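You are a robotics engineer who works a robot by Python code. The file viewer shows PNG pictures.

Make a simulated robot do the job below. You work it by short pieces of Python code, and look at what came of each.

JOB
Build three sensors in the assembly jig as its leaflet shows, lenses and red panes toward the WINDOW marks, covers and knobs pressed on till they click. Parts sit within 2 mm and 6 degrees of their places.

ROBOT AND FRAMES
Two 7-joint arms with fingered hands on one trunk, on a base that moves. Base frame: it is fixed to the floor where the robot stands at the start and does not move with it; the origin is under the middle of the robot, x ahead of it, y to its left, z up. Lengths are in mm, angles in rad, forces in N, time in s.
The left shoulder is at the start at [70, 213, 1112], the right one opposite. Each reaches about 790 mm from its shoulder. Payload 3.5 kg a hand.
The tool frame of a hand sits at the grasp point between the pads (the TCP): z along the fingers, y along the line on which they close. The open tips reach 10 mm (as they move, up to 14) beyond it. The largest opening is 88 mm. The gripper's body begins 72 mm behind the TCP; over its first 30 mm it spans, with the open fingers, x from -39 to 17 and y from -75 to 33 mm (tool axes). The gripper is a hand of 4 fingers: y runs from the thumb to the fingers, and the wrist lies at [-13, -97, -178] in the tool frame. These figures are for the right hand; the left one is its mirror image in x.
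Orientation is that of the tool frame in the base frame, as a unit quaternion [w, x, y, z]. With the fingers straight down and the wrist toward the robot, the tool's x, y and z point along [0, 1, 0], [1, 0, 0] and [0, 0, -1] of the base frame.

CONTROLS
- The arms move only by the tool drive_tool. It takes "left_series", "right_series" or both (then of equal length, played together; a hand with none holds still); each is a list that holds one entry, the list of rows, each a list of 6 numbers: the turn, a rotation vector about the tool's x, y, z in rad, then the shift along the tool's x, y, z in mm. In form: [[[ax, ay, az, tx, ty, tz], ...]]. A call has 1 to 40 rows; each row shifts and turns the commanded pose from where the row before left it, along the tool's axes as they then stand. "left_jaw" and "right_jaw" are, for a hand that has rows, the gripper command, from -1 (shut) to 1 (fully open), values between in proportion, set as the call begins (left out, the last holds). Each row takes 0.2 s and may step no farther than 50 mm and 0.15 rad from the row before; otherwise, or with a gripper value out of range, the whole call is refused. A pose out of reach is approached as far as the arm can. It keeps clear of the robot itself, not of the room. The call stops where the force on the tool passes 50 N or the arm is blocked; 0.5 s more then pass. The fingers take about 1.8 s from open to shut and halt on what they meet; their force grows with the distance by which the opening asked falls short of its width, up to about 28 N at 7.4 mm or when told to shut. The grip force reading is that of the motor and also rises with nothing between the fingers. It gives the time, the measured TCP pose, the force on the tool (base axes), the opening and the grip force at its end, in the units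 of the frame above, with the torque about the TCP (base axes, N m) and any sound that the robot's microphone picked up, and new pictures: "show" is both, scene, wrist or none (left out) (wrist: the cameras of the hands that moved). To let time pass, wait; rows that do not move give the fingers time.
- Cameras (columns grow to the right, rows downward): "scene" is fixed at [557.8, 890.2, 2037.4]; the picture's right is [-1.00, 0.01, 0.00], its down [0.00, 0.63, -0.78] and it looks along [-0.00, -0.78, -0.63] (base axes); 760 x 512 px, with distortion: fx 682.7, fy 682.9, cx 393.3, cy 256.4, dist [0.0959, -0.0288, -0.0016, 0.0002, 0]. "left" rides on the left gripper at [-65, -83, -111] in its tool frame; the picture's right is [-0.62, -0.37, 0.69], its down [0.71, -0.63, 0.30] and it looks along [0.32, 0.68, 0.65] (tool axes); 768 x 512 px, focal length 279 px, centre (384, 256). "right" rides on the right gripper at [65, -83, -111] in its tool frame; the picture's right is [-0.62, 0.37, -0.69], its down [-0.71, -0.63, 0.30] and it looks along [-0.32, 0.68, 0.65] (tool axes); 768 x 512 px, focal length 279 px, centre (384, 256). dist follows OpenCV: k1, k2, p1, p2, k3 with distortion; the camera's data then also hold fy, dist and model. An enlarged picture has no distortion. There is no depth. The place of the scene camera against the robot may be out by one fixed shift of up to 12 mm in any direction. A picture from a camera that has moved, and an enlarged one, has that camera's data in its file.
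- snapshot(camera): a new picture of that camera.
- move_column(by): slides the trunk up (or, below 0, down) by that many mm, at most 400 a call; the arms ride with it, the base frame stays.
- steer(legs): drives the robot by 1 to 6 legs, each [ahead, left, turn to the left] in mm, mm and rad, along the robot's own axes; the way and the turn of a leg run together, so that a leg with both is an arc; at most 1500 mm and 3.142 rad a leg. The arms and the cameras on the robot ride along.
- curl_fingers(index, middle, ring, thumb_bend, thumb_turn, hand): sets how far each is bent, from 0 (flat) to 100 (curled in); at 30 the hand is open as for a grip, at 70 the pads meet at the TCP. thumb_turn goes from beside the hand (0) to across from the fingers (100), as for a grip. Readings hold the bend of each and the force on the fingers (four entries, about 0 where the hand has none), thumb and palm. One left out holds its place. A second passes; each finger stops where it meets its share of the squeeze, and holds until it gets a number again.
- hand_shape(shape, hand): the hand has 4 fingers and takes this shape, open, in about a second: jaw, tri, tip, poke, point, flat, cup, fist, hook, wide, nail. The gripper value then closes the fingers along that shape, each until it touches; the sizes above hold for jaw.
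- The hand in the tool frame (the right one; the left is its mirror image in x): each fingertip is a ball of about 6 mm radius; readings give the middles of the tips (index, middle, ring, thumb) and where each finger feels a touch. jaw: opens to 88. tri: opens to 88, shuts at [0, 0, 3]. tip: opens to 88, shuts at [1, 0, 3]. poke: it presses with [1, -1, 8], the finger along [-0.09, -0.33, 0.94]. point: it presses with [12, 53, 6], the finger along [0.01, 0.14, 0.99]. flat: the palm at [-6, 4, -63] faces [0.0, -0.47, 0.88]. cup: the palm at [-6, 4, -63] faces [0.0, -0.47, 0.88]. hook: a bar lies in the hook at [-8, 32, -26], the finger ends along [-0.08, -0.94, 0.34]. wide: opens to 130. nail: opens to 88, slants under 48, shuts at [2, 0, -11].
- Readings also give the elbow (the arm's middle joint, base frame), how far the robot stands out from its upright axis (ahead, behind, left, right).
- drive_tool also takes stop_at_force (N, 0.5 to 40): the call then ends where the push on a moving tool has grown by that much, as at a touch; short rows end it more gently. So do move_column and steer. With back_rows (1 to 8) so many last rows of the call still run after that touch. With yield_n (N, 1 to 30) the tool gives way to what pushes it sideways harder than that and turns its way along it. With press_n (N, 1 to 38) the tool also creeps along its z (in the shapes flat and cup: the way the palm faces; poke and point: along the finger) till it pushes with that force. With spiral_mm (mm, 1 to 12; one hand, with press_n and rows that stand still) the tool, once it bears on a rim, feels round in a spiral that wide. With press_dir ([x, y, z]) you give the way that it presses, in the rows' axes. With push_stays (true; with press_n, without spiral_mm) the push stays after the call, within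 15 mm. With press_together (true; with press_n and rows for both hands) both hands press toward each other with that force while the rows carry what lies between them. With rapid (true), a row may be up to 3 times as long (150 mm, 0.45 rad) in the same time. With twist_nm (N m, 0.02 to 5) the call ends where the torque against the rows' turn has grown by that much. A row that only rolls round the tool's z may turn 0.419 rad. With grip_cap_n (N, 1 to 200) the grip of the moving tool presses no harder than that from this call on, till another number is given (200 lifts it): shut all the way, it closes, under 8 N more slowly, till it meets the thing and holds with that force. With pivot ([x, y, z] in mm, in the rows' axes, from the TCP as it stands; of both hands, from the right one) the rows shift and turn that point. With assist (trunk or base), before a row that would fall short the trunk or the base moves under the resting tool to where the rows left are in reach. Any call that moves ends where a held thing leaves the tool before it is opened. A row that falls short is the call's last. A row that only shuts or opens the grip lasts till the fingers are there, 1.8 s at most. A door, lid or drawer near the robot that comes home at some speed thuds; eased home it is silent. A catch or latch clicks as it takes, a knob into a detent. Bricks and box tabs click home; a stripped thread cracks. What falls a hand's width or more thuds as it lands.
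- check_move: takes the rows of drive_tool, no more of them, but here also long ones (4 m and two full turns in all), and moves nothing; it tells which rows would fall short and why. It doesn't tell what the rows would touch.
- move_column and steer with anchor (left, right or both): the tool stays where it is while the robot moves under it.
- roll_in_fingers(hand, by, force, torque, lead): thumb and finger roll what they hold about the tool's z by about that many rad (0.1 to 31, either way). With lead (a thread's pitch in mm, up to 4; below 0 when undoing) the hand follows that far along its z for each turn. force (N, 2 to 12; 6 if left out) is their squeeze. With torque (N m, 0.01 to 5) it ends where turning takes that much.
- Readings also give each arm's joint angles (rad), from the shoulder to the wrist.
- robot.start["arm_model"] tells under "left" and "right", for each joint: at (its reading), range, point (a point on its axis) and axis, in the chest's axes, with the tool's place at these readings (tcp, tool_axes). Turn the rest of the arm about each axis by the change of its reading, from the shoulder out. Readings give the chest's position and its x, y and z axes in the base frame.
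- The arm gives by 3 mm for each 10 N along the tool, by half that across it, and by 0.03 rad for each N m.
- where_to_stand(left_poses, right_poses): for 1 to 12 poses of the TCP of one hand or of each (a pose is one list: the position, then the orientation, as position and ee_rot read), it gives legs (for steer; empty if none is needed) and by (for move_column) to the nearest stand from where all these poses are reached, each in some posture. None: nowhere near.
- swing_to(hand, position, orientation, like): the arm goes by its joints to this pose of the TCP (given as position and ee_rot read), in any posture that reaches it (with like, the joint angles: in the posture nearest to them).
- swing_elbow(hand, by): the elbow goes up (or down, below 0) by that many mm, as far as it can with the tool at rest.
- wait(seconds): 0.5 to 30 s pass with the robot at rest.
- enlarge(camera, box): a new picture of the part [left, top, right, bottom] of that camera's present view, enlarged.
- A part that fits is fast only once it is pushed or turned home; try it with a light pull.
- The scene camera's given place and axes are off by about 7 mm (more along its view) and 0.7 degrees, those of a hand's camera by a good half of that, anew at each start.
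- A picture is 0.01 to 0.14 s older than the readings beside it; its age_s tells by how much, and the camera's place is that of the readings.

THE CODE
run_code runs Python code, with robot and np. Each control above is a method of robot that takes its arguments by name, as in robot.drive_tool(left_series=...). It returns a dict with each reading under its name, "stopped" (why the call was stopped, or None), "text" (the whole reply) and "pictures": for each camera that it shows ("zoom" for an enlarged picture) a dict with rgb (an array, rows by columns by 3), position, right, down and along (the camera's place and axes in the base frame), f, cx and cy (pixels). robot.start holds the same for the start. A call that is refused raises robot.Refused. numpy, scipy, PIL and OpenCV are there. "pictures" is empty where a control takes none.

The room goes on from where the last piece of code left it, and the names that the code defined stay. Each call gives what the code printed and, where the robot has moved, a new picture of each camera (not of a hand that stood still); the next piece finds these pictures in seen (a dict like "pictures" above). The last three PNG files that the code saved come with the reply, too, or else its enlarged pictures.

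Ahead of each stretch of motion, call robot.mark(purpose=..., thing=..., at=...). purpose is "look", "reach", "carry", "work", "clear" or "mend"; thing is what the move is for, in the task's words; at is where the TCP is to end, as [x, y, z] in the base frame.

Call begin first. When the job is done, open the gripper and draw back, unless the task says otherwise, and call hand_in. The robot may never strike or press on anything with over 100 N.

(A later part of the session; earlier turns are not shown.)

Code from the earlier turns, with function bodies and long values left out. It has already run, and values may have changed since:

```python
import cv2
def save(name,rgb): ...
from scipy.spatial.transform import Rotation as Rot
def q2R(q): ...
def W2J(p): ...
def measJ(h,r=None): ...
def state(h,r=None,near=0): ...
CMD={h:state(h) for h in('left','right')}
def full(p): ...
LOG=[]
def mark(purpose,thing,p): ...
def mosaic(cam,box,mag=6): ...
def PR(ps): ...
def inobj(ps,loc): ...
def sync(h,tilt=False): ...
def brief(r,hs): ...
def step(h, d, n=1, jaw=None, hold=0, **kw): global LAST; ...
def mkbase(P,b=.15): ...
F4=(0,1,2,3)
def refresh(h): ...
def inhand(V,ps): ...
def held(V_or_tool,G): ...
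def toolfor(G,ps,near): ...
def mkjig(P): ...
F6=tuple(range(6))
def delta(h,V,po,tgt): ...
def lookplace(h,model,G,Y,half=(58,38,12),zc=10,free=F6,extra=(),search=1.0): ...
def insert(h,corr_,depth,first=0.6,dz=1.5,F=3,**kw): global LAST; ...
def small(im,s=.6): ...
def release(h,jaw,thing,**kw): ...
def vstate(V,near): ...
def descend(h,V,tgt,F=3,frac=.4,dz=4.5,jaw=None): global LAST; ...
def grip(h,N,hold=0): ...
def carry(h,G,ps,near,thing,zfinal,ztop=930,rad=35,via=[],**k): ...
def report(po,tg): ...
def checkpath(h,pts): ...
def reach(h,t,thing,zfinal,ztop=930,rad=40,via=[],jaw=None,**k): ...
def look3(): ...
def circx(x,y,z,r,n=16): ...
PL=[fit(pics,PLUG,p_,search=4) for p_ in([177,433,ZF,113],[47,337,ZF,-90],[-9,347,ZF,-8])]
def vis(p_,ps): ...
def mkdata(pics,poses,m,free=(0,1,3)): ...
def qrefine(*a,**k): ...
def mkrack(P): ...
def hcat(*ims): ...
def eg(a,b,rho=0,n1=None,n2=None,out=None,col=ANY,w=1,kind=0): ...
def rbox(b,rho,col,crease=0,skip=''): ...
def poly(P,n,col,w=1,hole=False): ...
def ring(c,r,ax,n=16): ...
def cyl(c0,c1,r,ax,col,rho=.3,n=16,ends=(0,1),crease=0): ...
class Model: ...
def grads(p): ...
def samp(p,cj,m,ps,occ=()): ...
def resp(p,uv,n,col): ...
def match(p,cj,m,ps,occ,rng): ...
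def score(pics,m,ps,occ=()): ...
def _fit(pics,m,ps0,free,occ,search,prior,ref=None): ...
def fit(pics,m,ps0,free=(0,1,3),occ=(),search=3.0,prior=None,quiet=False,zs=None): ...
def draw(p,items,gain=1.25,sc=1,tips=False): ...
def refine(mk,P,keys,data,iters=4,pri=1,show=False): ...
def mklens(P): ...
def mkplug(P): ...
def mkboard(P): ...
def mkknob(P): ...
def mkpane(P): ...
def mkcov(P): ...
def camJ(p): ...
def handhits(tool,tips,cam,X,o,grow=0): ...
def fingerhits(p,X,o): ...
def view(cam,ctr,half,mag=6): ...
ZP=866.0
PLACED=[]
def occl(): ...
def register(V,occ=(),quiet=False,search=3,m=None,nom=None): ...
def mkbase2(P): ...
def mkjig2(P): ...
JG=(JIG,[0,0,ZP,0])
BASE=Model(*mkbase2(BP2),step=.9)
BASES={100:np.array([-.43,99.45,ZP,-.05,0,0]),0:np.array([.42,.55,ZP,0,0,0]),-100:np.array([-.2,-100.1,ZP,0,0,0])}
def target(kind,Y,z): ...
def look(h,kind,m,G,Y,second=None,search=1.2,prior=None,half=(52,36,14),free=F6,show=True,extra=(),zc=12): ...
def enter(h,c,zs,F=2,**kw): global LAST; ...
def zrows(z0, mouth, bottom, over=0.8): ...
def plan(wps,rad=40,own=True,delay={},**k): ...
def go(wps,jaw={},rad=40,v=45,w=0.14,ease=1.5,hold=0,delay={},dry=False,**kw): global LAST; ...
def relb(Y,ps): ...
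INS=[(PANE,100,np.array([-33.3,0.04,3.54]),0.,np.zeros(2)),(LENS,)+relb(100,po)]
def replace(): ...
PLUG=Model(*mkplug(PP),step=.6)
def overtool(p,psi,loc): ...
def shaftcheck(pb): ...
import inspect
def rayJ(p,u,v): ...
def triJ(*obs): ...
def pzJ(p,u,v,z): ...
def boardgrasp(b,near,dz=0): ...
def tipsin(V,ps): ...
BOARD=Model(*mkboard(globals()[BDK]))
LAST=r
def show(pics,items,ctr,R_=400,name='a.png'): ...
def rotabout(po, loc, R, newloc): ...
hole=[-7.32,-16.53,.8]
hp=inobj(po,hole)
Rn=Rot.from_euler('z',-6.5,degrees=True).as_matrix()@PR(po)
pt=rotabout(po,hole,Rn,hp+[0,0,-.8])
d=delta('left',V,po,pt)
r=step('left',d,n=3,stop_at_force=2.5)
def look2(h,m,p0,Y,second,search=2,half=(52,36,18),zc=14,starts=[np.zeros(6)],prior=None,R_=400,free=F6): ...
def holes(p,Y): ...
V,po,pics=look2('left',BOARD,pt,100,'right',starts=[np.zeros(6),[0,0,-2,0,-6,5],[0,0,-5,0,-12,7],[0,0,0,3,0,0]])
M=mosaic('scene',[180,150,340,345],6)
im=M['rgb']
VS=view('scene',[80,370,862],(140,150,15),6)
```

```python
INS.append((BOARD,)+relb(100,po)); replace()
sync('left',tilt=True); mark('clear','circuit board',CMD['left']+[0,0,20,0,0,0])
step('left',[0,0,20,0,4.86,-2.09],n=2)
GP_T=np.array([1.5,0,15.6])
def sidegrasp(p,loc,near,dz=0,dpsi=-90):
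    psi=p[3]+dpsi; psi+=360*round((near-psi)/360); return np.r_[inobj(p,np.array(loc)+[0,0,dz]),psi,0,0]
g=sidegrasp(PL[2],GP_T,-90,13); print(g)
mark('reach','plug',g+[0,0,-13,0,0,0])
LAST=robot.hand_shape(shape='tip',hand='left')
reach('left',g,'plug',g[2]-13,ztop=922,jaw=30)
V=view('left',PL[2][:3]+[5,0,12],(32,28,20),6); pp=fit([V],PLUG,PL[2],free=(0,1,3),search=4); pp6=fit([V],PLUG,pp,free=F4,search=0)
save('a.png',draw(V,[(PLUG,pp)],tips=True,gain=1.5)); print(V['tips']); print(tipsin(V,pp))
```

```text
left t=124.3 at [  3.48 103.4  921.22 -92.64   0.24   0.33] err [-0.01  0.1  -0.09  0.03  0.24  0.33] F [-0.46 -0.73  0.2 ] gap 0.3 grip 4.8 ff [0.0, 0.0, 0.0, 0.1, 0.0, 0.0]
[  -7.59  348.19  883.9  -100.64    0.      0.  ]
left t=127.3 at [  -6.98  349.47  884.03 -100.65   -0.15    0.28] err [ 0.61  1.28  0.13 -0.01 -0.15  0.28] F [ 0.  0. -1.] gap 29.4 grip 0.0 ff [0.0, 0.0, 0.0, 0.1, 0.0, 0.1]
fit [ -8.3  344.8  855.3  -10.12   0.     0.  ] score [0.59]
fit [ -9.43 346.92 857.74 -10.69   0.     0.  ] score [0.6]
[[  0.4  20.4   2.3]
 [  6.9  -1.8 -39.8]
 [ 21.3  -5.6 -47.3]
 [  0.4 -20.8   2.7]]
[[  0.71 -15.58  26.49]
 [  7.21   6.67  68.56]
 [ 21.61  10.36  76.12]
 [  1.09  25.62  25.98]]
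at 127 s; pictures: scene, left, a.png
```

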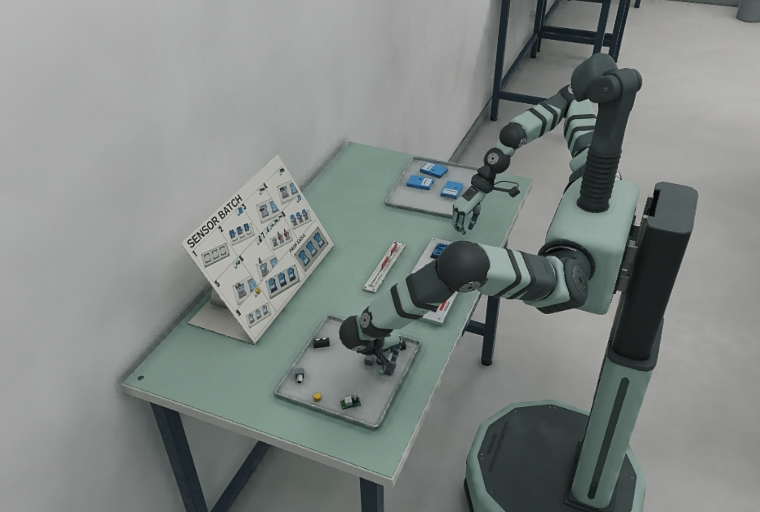

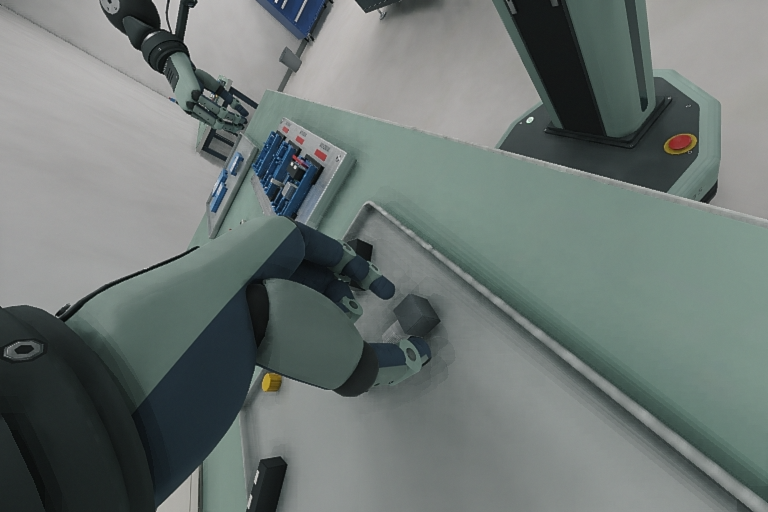

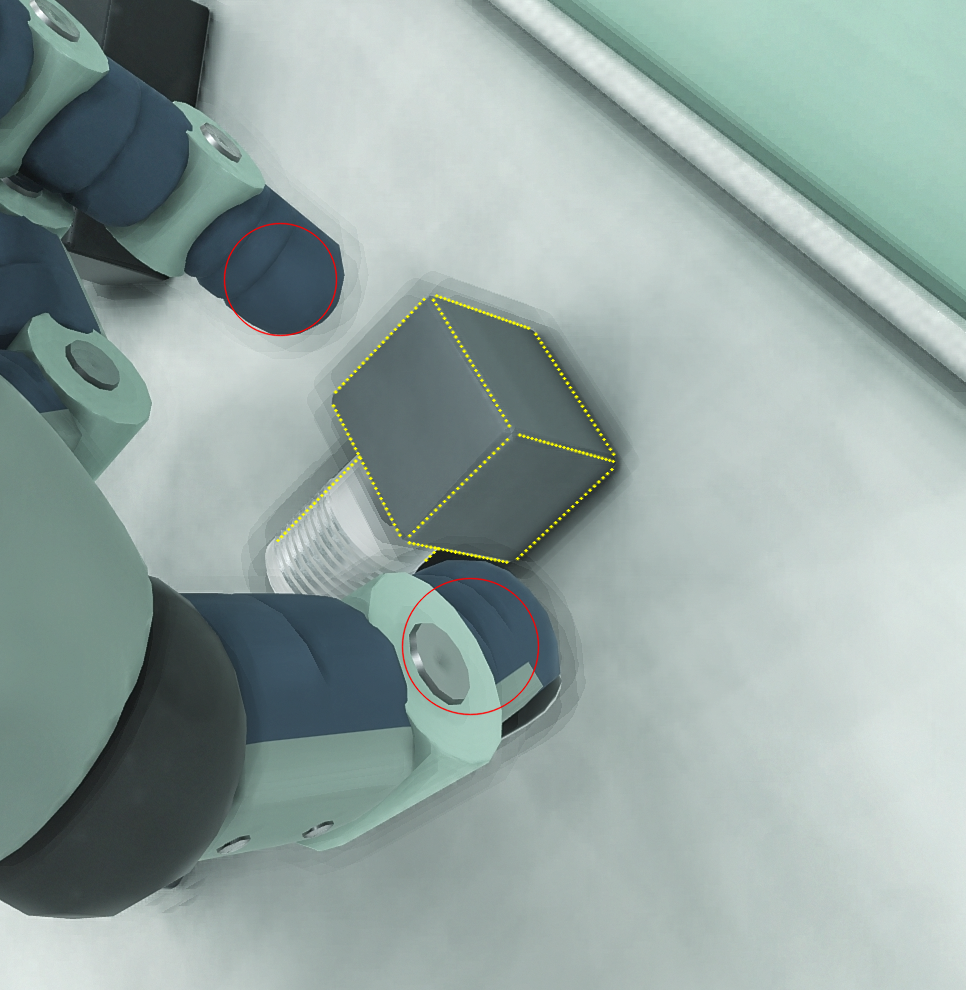

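```python
def pickfit(V,m,p0,z=856.1,search=3,occ=()):
    p=np.array(p0,float).copy(); p[2]=z; p=fit([V],m,p,free=(0,1,3),search=search,occ=occ)
    q=p.copy(); q[:3]-=V['tool'][1]@np.array([-.4,1.0,0] if V['cam']=='left' else [0,1.0,0]); return p,q
pp,q=pickfit(V,PLUG,pp)
g=sidegrasp(q,GP_T,-90); g[2]-=.8
descend('left',V,g,F=2.5)
V=view('left',PL[2][:3]+[5,0,10],(30,28,18),6); pp,q=pickfit(V,PLUG,pp); print(tipsin(V,q))
save('a.png',draw(V,[(PLUG,pp)],tips=True,gain=1.5))
```

```text
fit [ -8.52 345.71 856.1  -11.41   0.     0.  ] score [0.64]
left t=128.4 at [  -7.07  345.08  869.41 -101.16    0.24   -0.12] err [ 0.02  0.05 -1.35  0.24  0.1   0.16] F [ 0.39 -0.16 -0.5 ] gap 29.1 grip 0.1 ff [0.1, 0.0, 0.0, 0.1, 0.1, 0.0]
want [  -6.47  346.32  870.9  -101.41    0.      0.  ]
fit [-10.12 347.58 856.1  -10.99   0.     0.  ] score [0.52]
[[  4.01 -23.66  10.32]
 [ 10.36  -0.55  52.31]
 [ 24.28   2.48  58.89]
 [  3.53  17.94  10.7 ]]
at 128 s; pictures: scene, left, a.png
```

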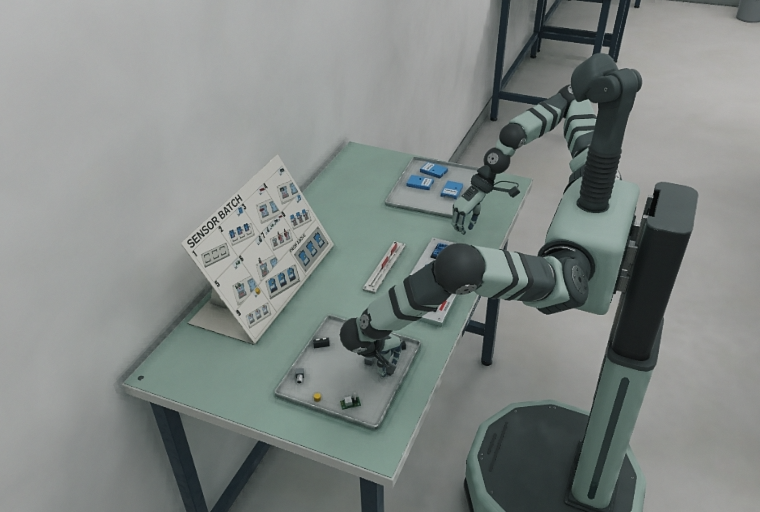

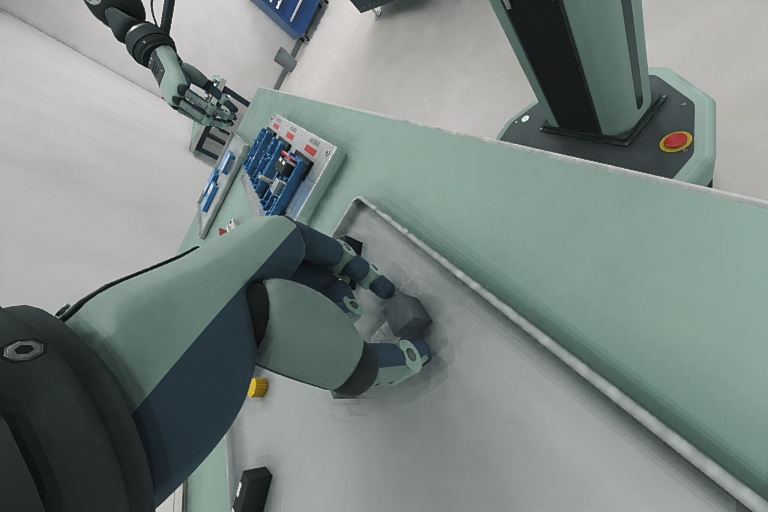

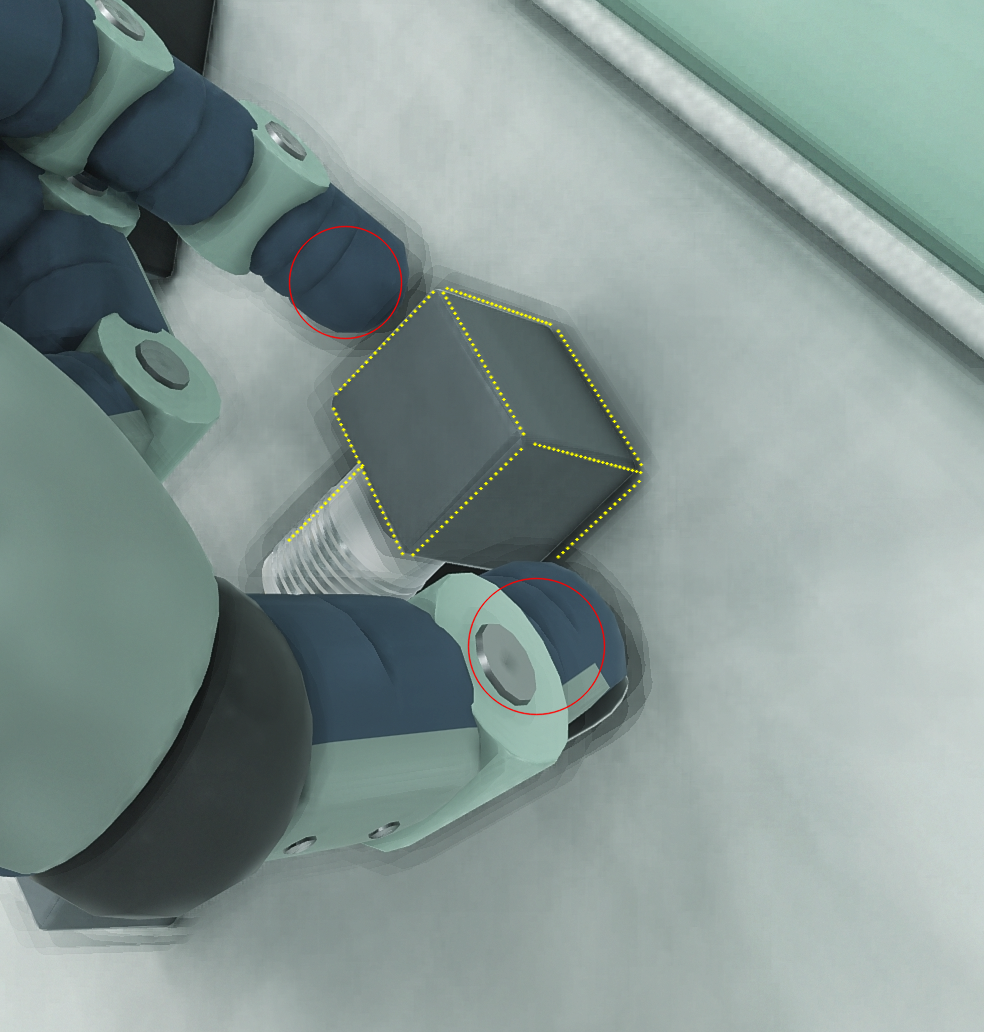

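```python
r=step('left',[-.6,1.0,1.0],jaw=0,hold=2,grip_cap_n=7); print(r['left_fingertips'],r.get('left_touch'))
V=view('left',PL[2][:3]+[5,0,10],(30,28,18),6); pp,q=pickfit(V,PLUG,pp); print(tipsin(V,q)); print(inhand(V,pp)[0])
p6=fit([V],PLUG,pp,free=F6,search=0); print(inhand(V,p6)[0])
save('a.png',draw(V,[(PLUG,pp)],tips=True,gain=1.5))
```

```text
left t=129.5 at [  -6.34  346.95  872.66 -101.14    0.21   -0.12] err [1.35 0.91 0.89 0.26 0.06 0.15] F [-0.48  0.13 -0.1 ] gap 12.1 grip 6.8 ff [2.6, 0.0, 0.0, 0.0, 2.6, 0.0]
[[-0.4, 13.2, 3.9], [6.8, -2.0, -39.9], [21.1, -5.6, -45.6], [0.0, -14.0, 2.3]] [[-0.6, 8.8, 4.1], None, None, [0.9, -8.8, 2.9]]
fit [ -8.75 347.77 856.1   -9.37   0.     0.  ] score [0.53]
[[  1.27 -14.57  12.61]
 [  9.02   0.24  56.45]
 [ 23.44   3.37  62.13]
 [  2.51  12.6   14.31]]
[-2.49 -0.28 16.57]
fit [ -8.95 348.14 856.11  -9.31   1.88   1.69] score [0.52]
[-2.76 -0.6  16.56]
at 129 s; pictures: scene, left, a.png
```

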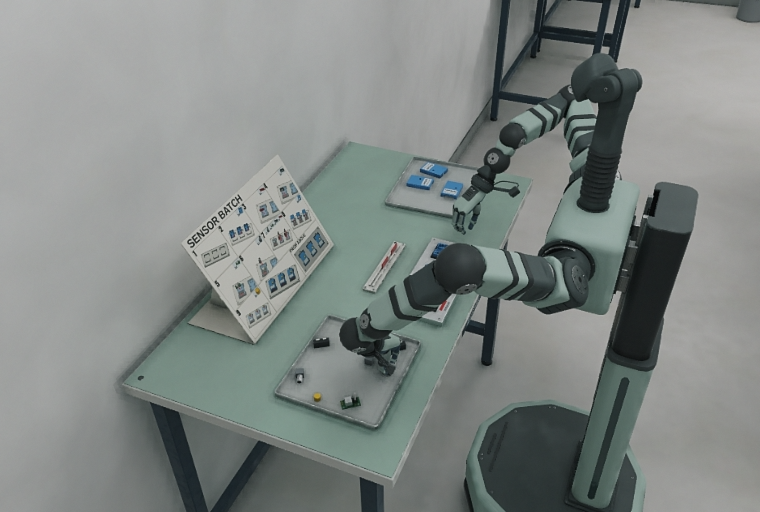

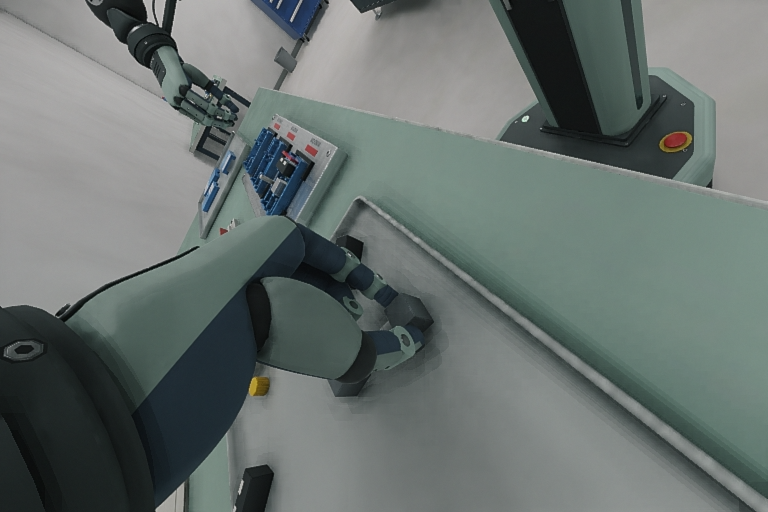

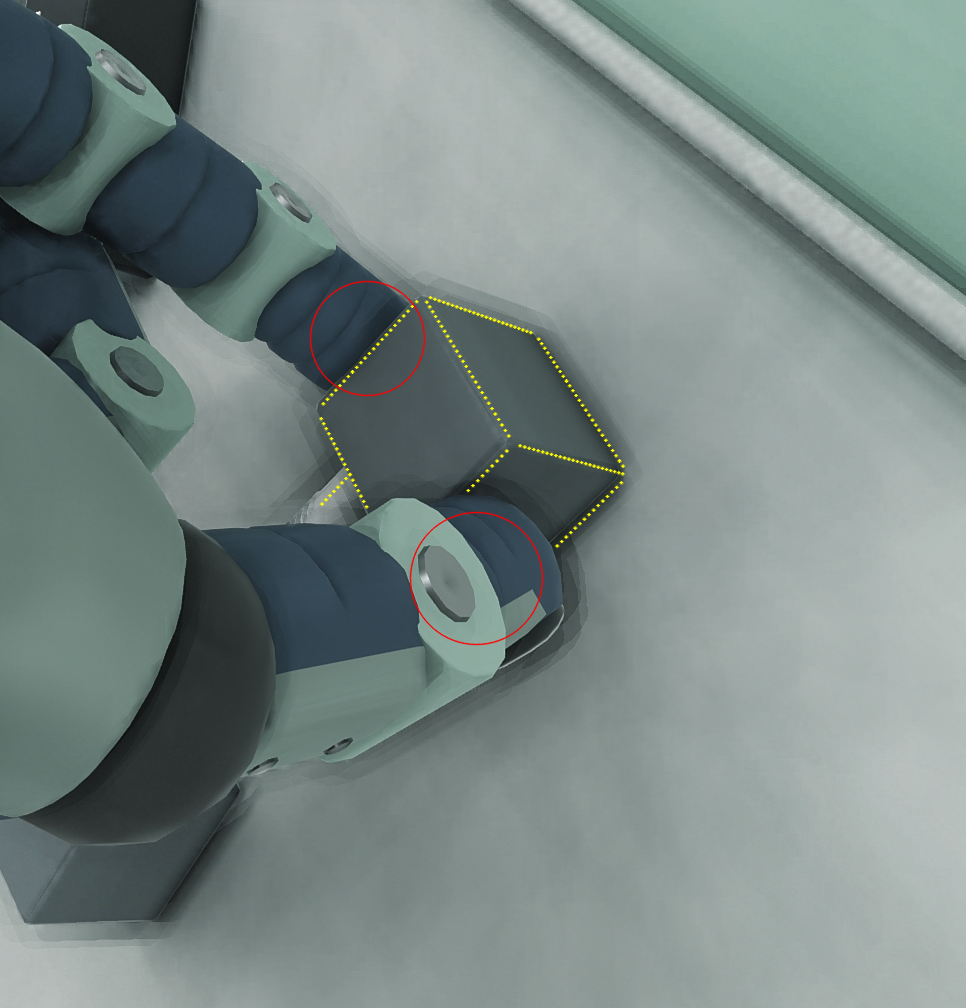

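```python
G0=inhand(V,pp); V0=V
mark('carry','plug',sidegrasp(target('plug',100,8),GP_T,-90))
r=step('left',[0,0,22],n=4); print(r['left_fingertips'],r.get('left_touch'))
V=view('left',PL[2][:3]+[5,0,32],(30,28,18),6)
def creep(V,V0,m,G0):
    a=fit([V0],m,held(V0,G0),free=(0,1,3,4,5),search=0,quiet=True); b=fit([V],m,held(V,G0),free=(0,1,3,4,5),search=1.5,quiet=True)
    A=inhand(V0,a);B=inhand(V,b); print('creep',B[0]-A[0],np.degrees(Rot.from_matrix(B[1]@A[1].T).as_rotvec()),'score',score([V],m,b)); return b
p=creep(V,V0,PLUG,G0)
save('a.png',hcat(draw(V0,[],tips=True,gain=1.5),draw(V,[(PLUG,p)],tips=True,gain=1.5)))
```

```text
left t=130.7 at [  -8.92  347.    894.32 -101.18    0.18   -0.1 ] err [-1.24  0.96  0.56  0.22  0.03  0.17] F [ 0.64 -1.03  0.3 ] gap 15.5 grip 7.1 ff [6.6, 0.1, 0.1, 0.0, 6.5, 0.0]
[[-0.1, 12.9, 2.7], [7.3, -2.5, -49.0], [21.0, -4.6, -54.0], [0.1, -13.4, 2.0]] [[0.8, 10.7, 3.3], None, None, [0.4, -7.7, 1.9]]
creep [ 0.83  2.17 -0.01] [-1.6   0.84  1.07] score 0.8428351870913127
at 131 s; pictures: scene, left, a.png
```

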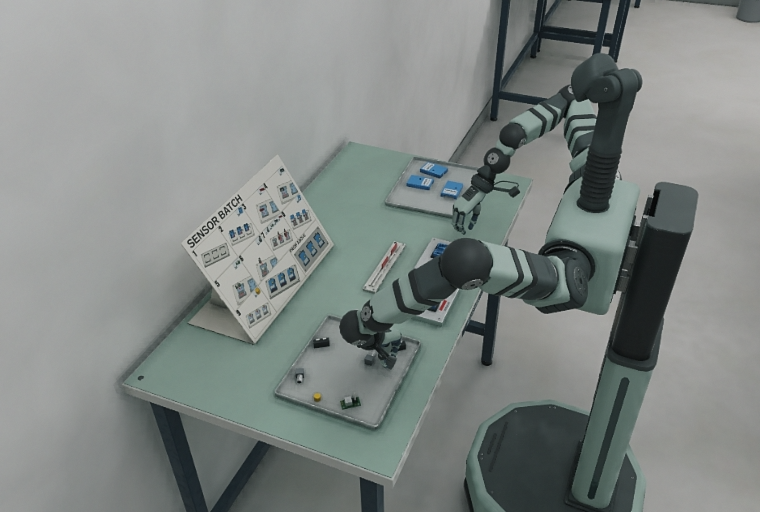

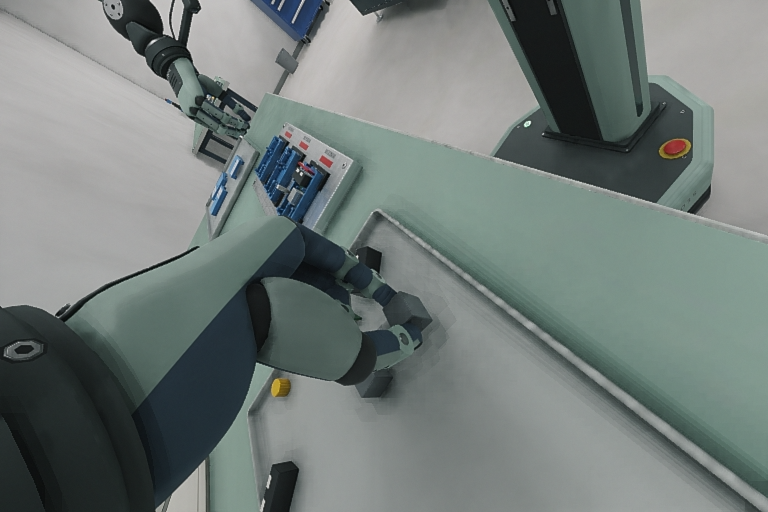

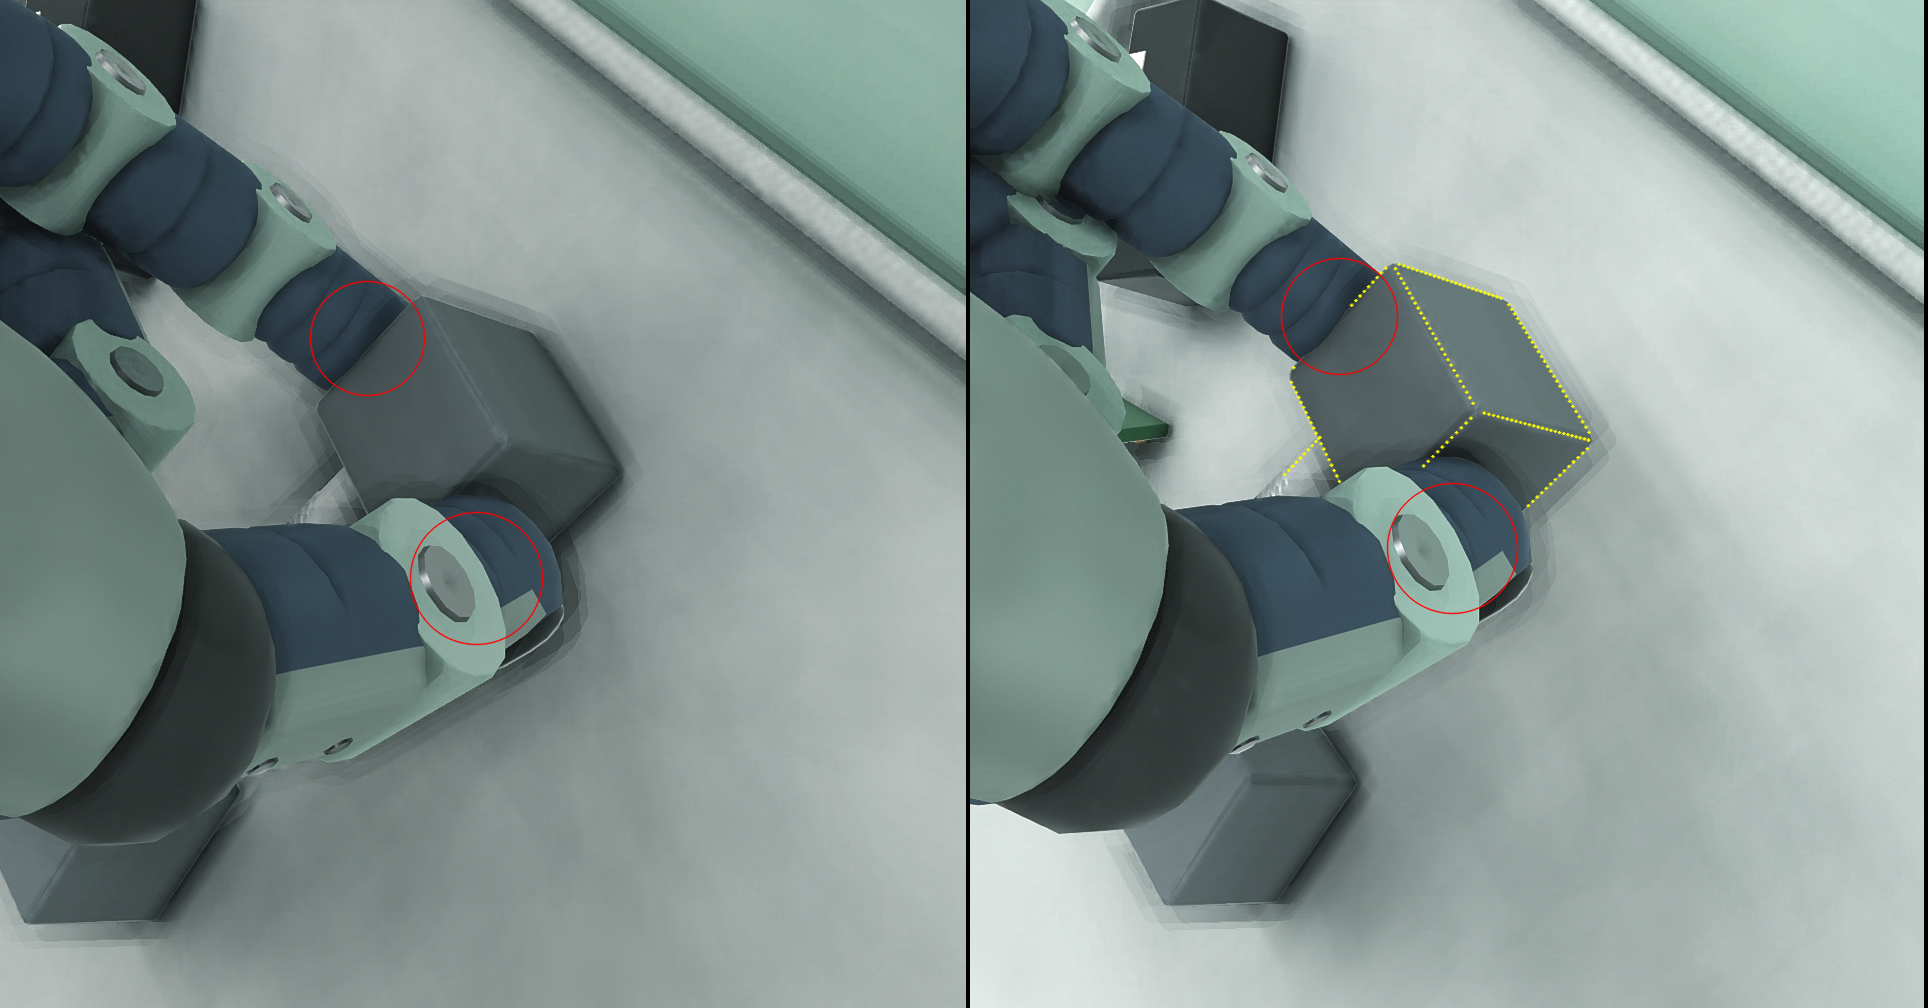

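```python
G0=inhand(V,p); V0=V
r=step('left',[3,-14,22,3],n=3); print(r['left_fingertips'],r.get('left_touch'))
V=view('left',PL[2][:3]+[8,-14,54],(30,28,18),6); p=creep(V,V0,PLUG,G0)
save('a.png',hcat(draw(V0,[],tips=True,gain=1.5)[150:750,150:750],draw(V,[(PLUG,p)],tips=True,gain=1.5)[150:750,150:750]))
```

```text
left t=131.7 at [ -5.21 333.66 916.31 -98.43   0.26  -0.19] err [-0.52  1.62  0.54 -0.03  0.11  0.09] F [-0.94 -0.6  -0.1 ] gap 15.5 grip 6.8 ff [6.7, 0.0, 0.0, 0.0, 6.6, 0.0]
[[-0.1, 12.9, 2.7], [7.3, -2.5, -49.0], [20.8, -3.9, -54.9], [0.1, -13.4, 2.0]] [[-0.6, 10.0, 3.5], None, None, [0.1, -7.5, 2.0]]
creep [ 0.02  0.37 -0.  ] [-3.19  0.28  1.82] score 0.7542700877501527
at 132 s; pictures: scene, left, a.png
```

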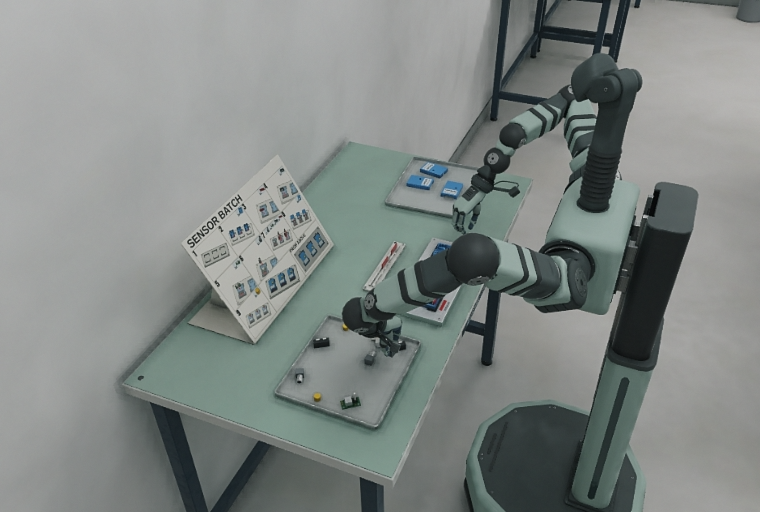

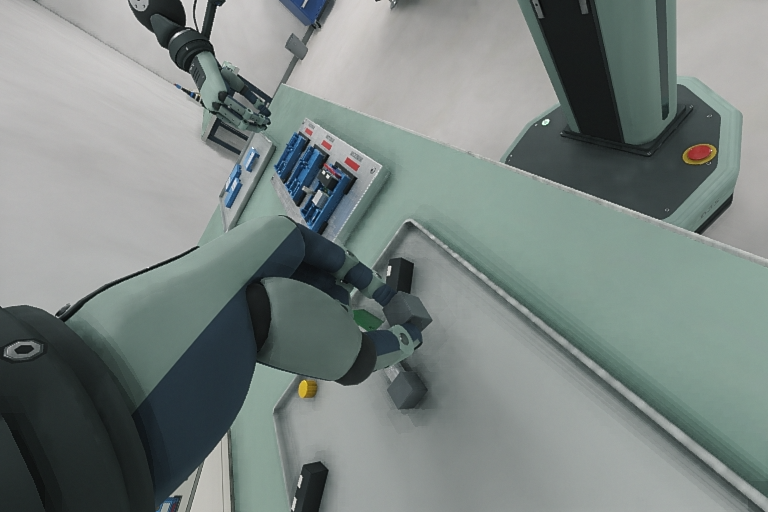

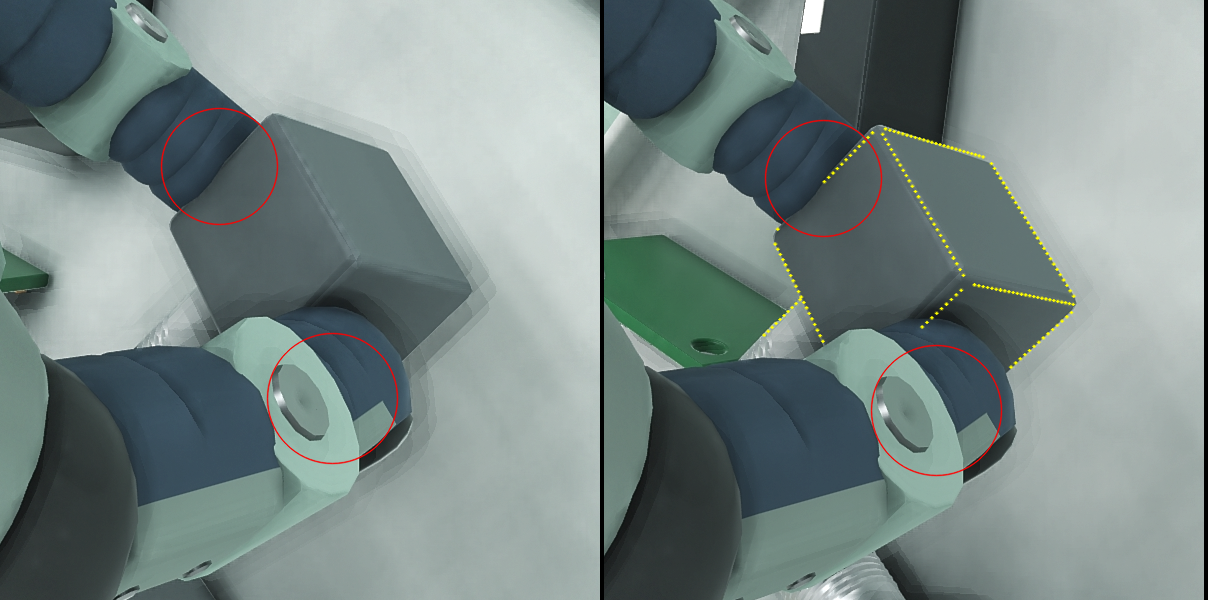

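```python
G=(G0[0],inhand(V0,np.r_[held(V0,G0)[:4],0,0])[1])
tg=target('plug',100,19)
carry('left',G,tg,-90,'plug',ZP+8.3,ztop=922,rad=25)
print(LAST['left_fingertips'],LAST.get('left_touch'))
def lookp(h,kind,m,G,Y,second,search=2,half=(56,36,18),zc=14,prior=None,R_=400):
    refresh(h); p0=held(measJ(h),G); V,po,pics=look2(h,m,p0,Y,second,search=search,half=half,zc=zc,prior=prior,R_=R_)
    off=report(po,target(kind,Y,0)); print('   inhand',inhand(V,po)[0],np.degrees(Rot.from_matrix(G[1].T@inhand(V,po)[1]).as_rotvec())); return V,po,off,pics
V,po,off,pics=lookp('left','plug',PLUG,G,100,'right')
```

```text
left t=133.6 at [ 31.75  98.42 903.58 -90.46   0.27   0.24] err [ 2.67 -3.51  2.02  0.1   0.09  0.34] F [-0.09 -0.58  0.5 ] gap 15.5 grip 7.1 ff [6.5, 0.1, 0.0, 0.0, 6.5, 0.0]
[[-0.1, 12.9, 2.7], [7.3, -2.5, -49.0], [20.8, -3.9, -54.9], [0.1, -13.4, 2.0]] [[-0.2, 9.1, 3.2], None, None, [0.7, -7.7, 2.1]]
  reg left [-0.12 -1.58  0.68 -0.03] [ 0.   -0.06  0.05  0.01 -0.12 -0.12] score 1.41
  reg right [-0.33  0.85  0.11 -0.07] [ 0.05  0.11 -0.06  0.    0.01 -0.06] score 1.08
  base [  0.55 100.42 866.     0.01]
fit [ 30.07  98.87 886.88  -0.55   0.13   0.1 ] [0.57]
   OFF [ 2.93 -1.56 20.88] yaw -0.56 tilt [0.13 0.1 ]
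   inhand [-1.87  1.25 16.1 ] [-0.08  0.32 -0.68]
at 134 s; pictures: scene, left, a.png
```

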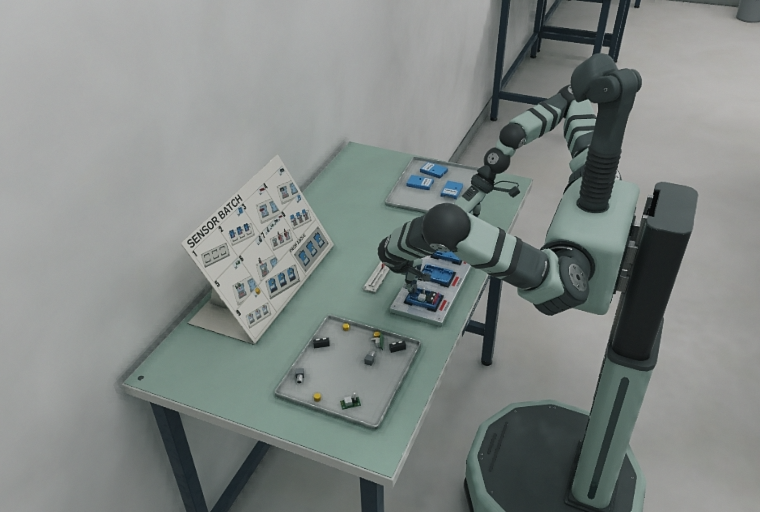

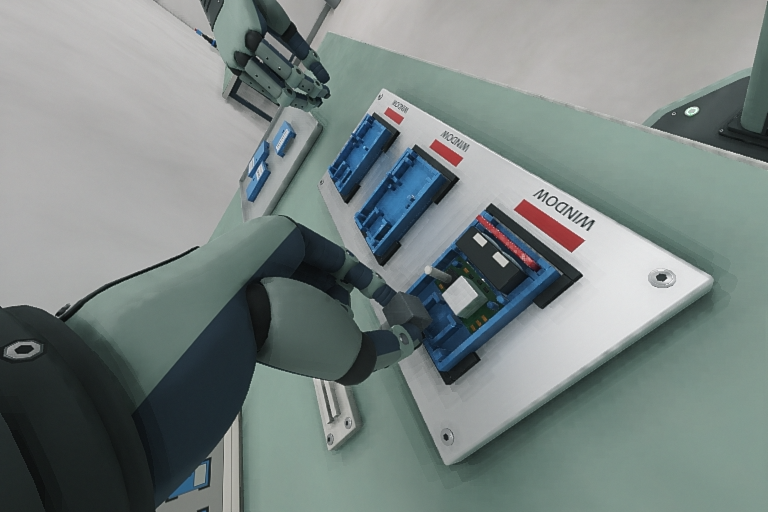

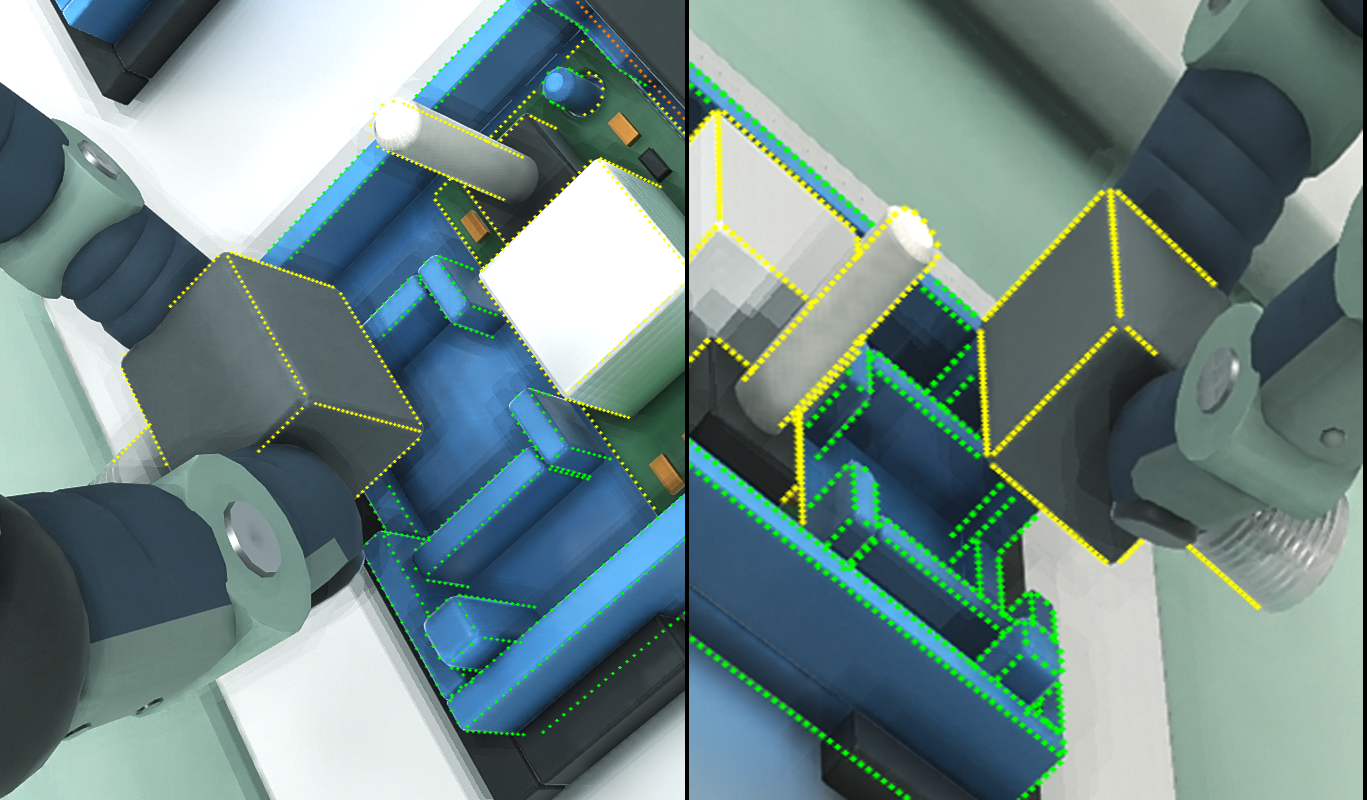

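```python
G=inhand(V,po)
tg=target('plug',100,14.6); d=delta('left',V,po,tg); d[:2]*=.85; d[4:]=0; print(d)
step('left',d,n=3,stop_at_force=2.5)
V,po,off,pics=lookp('left','plug',PLUG,G,100,'right',search=1.5)
```

```text
[-2.52  1.37 -6.28  0.56  0.    0.  ]
left t=134.8 at [ 28.54 102.   895.33 -89.98   0.26   0.1 ] err [ 1.98 -1.29  0.04  0.01  0.09  0.2 ] F [-0.34  0.83 -0.3 ] gap 15.5 grip 7.1 ff [6.5, 0.0, 0.0, 0.0, 6.5, 0.0]
  reg left [-0.48 -1.4   0.65 -0.01] [-0.   -0.12 -0.03  0.01 -0.13  0.01] score 1.33
  reg right [-0.41  1.51 -1.13 -0.02] [ 0.06  0.12 -0.12  0.02  0.05 -0.02] score 1.07
  base [  0.54 100.4  866.    -0.01]
fit [ 27.39 102.33 878.42   0.85   0.22  -0.18] [0.51]
   OFF [ 0.24  1.93 12.42] yaw 0.87 tilt [ 0.22 -0.18]
   inhand [-1.66  1.24 16.51] [ 0.08 -0.29  0.94]
at 135 s; pictures: scene, left, a.png
```

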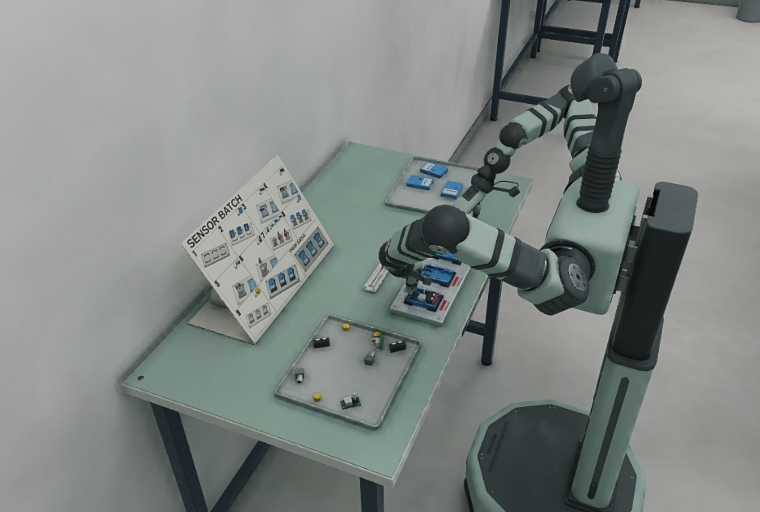

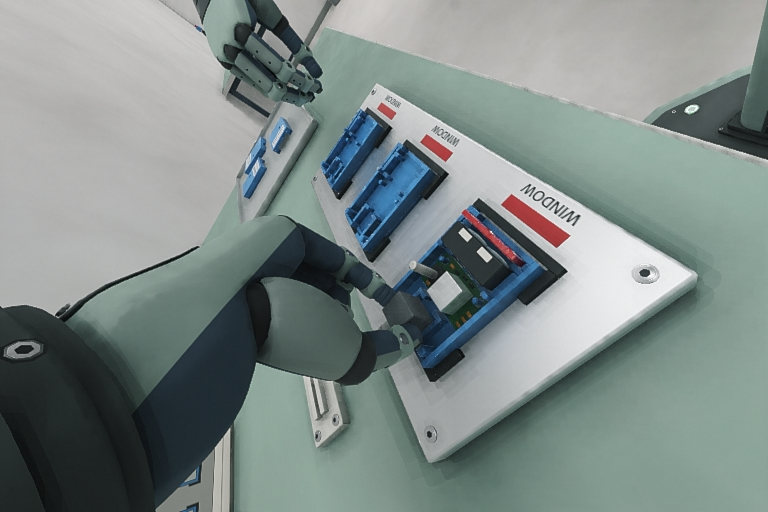

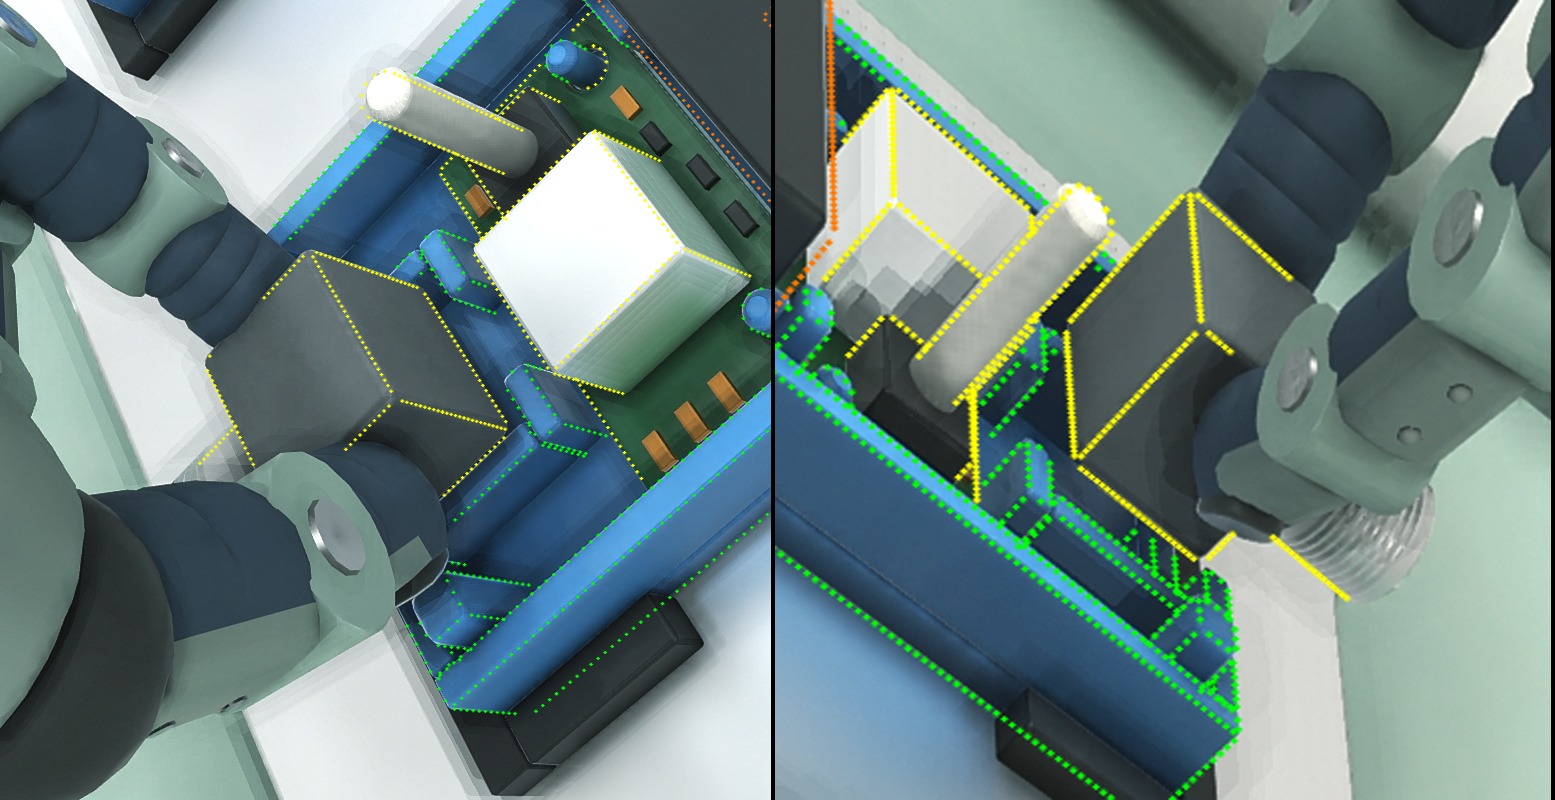

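```python
G=inhand(V,po)
enter('left',[-.25,-1.9,0,-.4],[0,0.2,.9,1.6,2.3,3.0,3.6,4.2],F=2)
print(LAST.get('left_touch'))
V,po,off,pics=lookp('left','plug',PLUG,G,100,'right',search=1.5)
```

```text
left t=137.0 at [ 27.19  99.35 890.51 -90.46   0.34  -0.  ] err [ 0.88 -2.04 -0.57 -0.06  0.16  0.1 ] F [ 0.62 -0.72  0.9 ] gap 15.4 grip 6.9 ff [6.8, 0.1, 0.0, 0.0, 6.9, 0.1]
STOPPED stopped in row 8 (left hand): the force on th
[[0.3, 10.1, 2.7], None, None, [0.5, -8.0, 1.6]]
  reg left [-0.48 -1.79 -0.72  0.01] [-0.   -0.06 -0.02  0.   -0.08  0.07] score 1.29
  reg right [-0.38  1.49 -1.1  -0.02] [ 0.05  0.11 -0.1   0.01  0.04 -0.02] score 1.07
  base [  0.05 100.34 866.    -0.16]
fit [ 26.66  99.54 875.18  -2.67  -2.91  -1.19] [0.49]
   OFF [ 0.01 -0.73  9.18] yaw -2.51 tilt [-2.91 -1.19]
   inhand [-1.02  1.75 16.24] [-3.19 -0.98 -3.06]
at 137 s; pictures: scene, left, a.png
```

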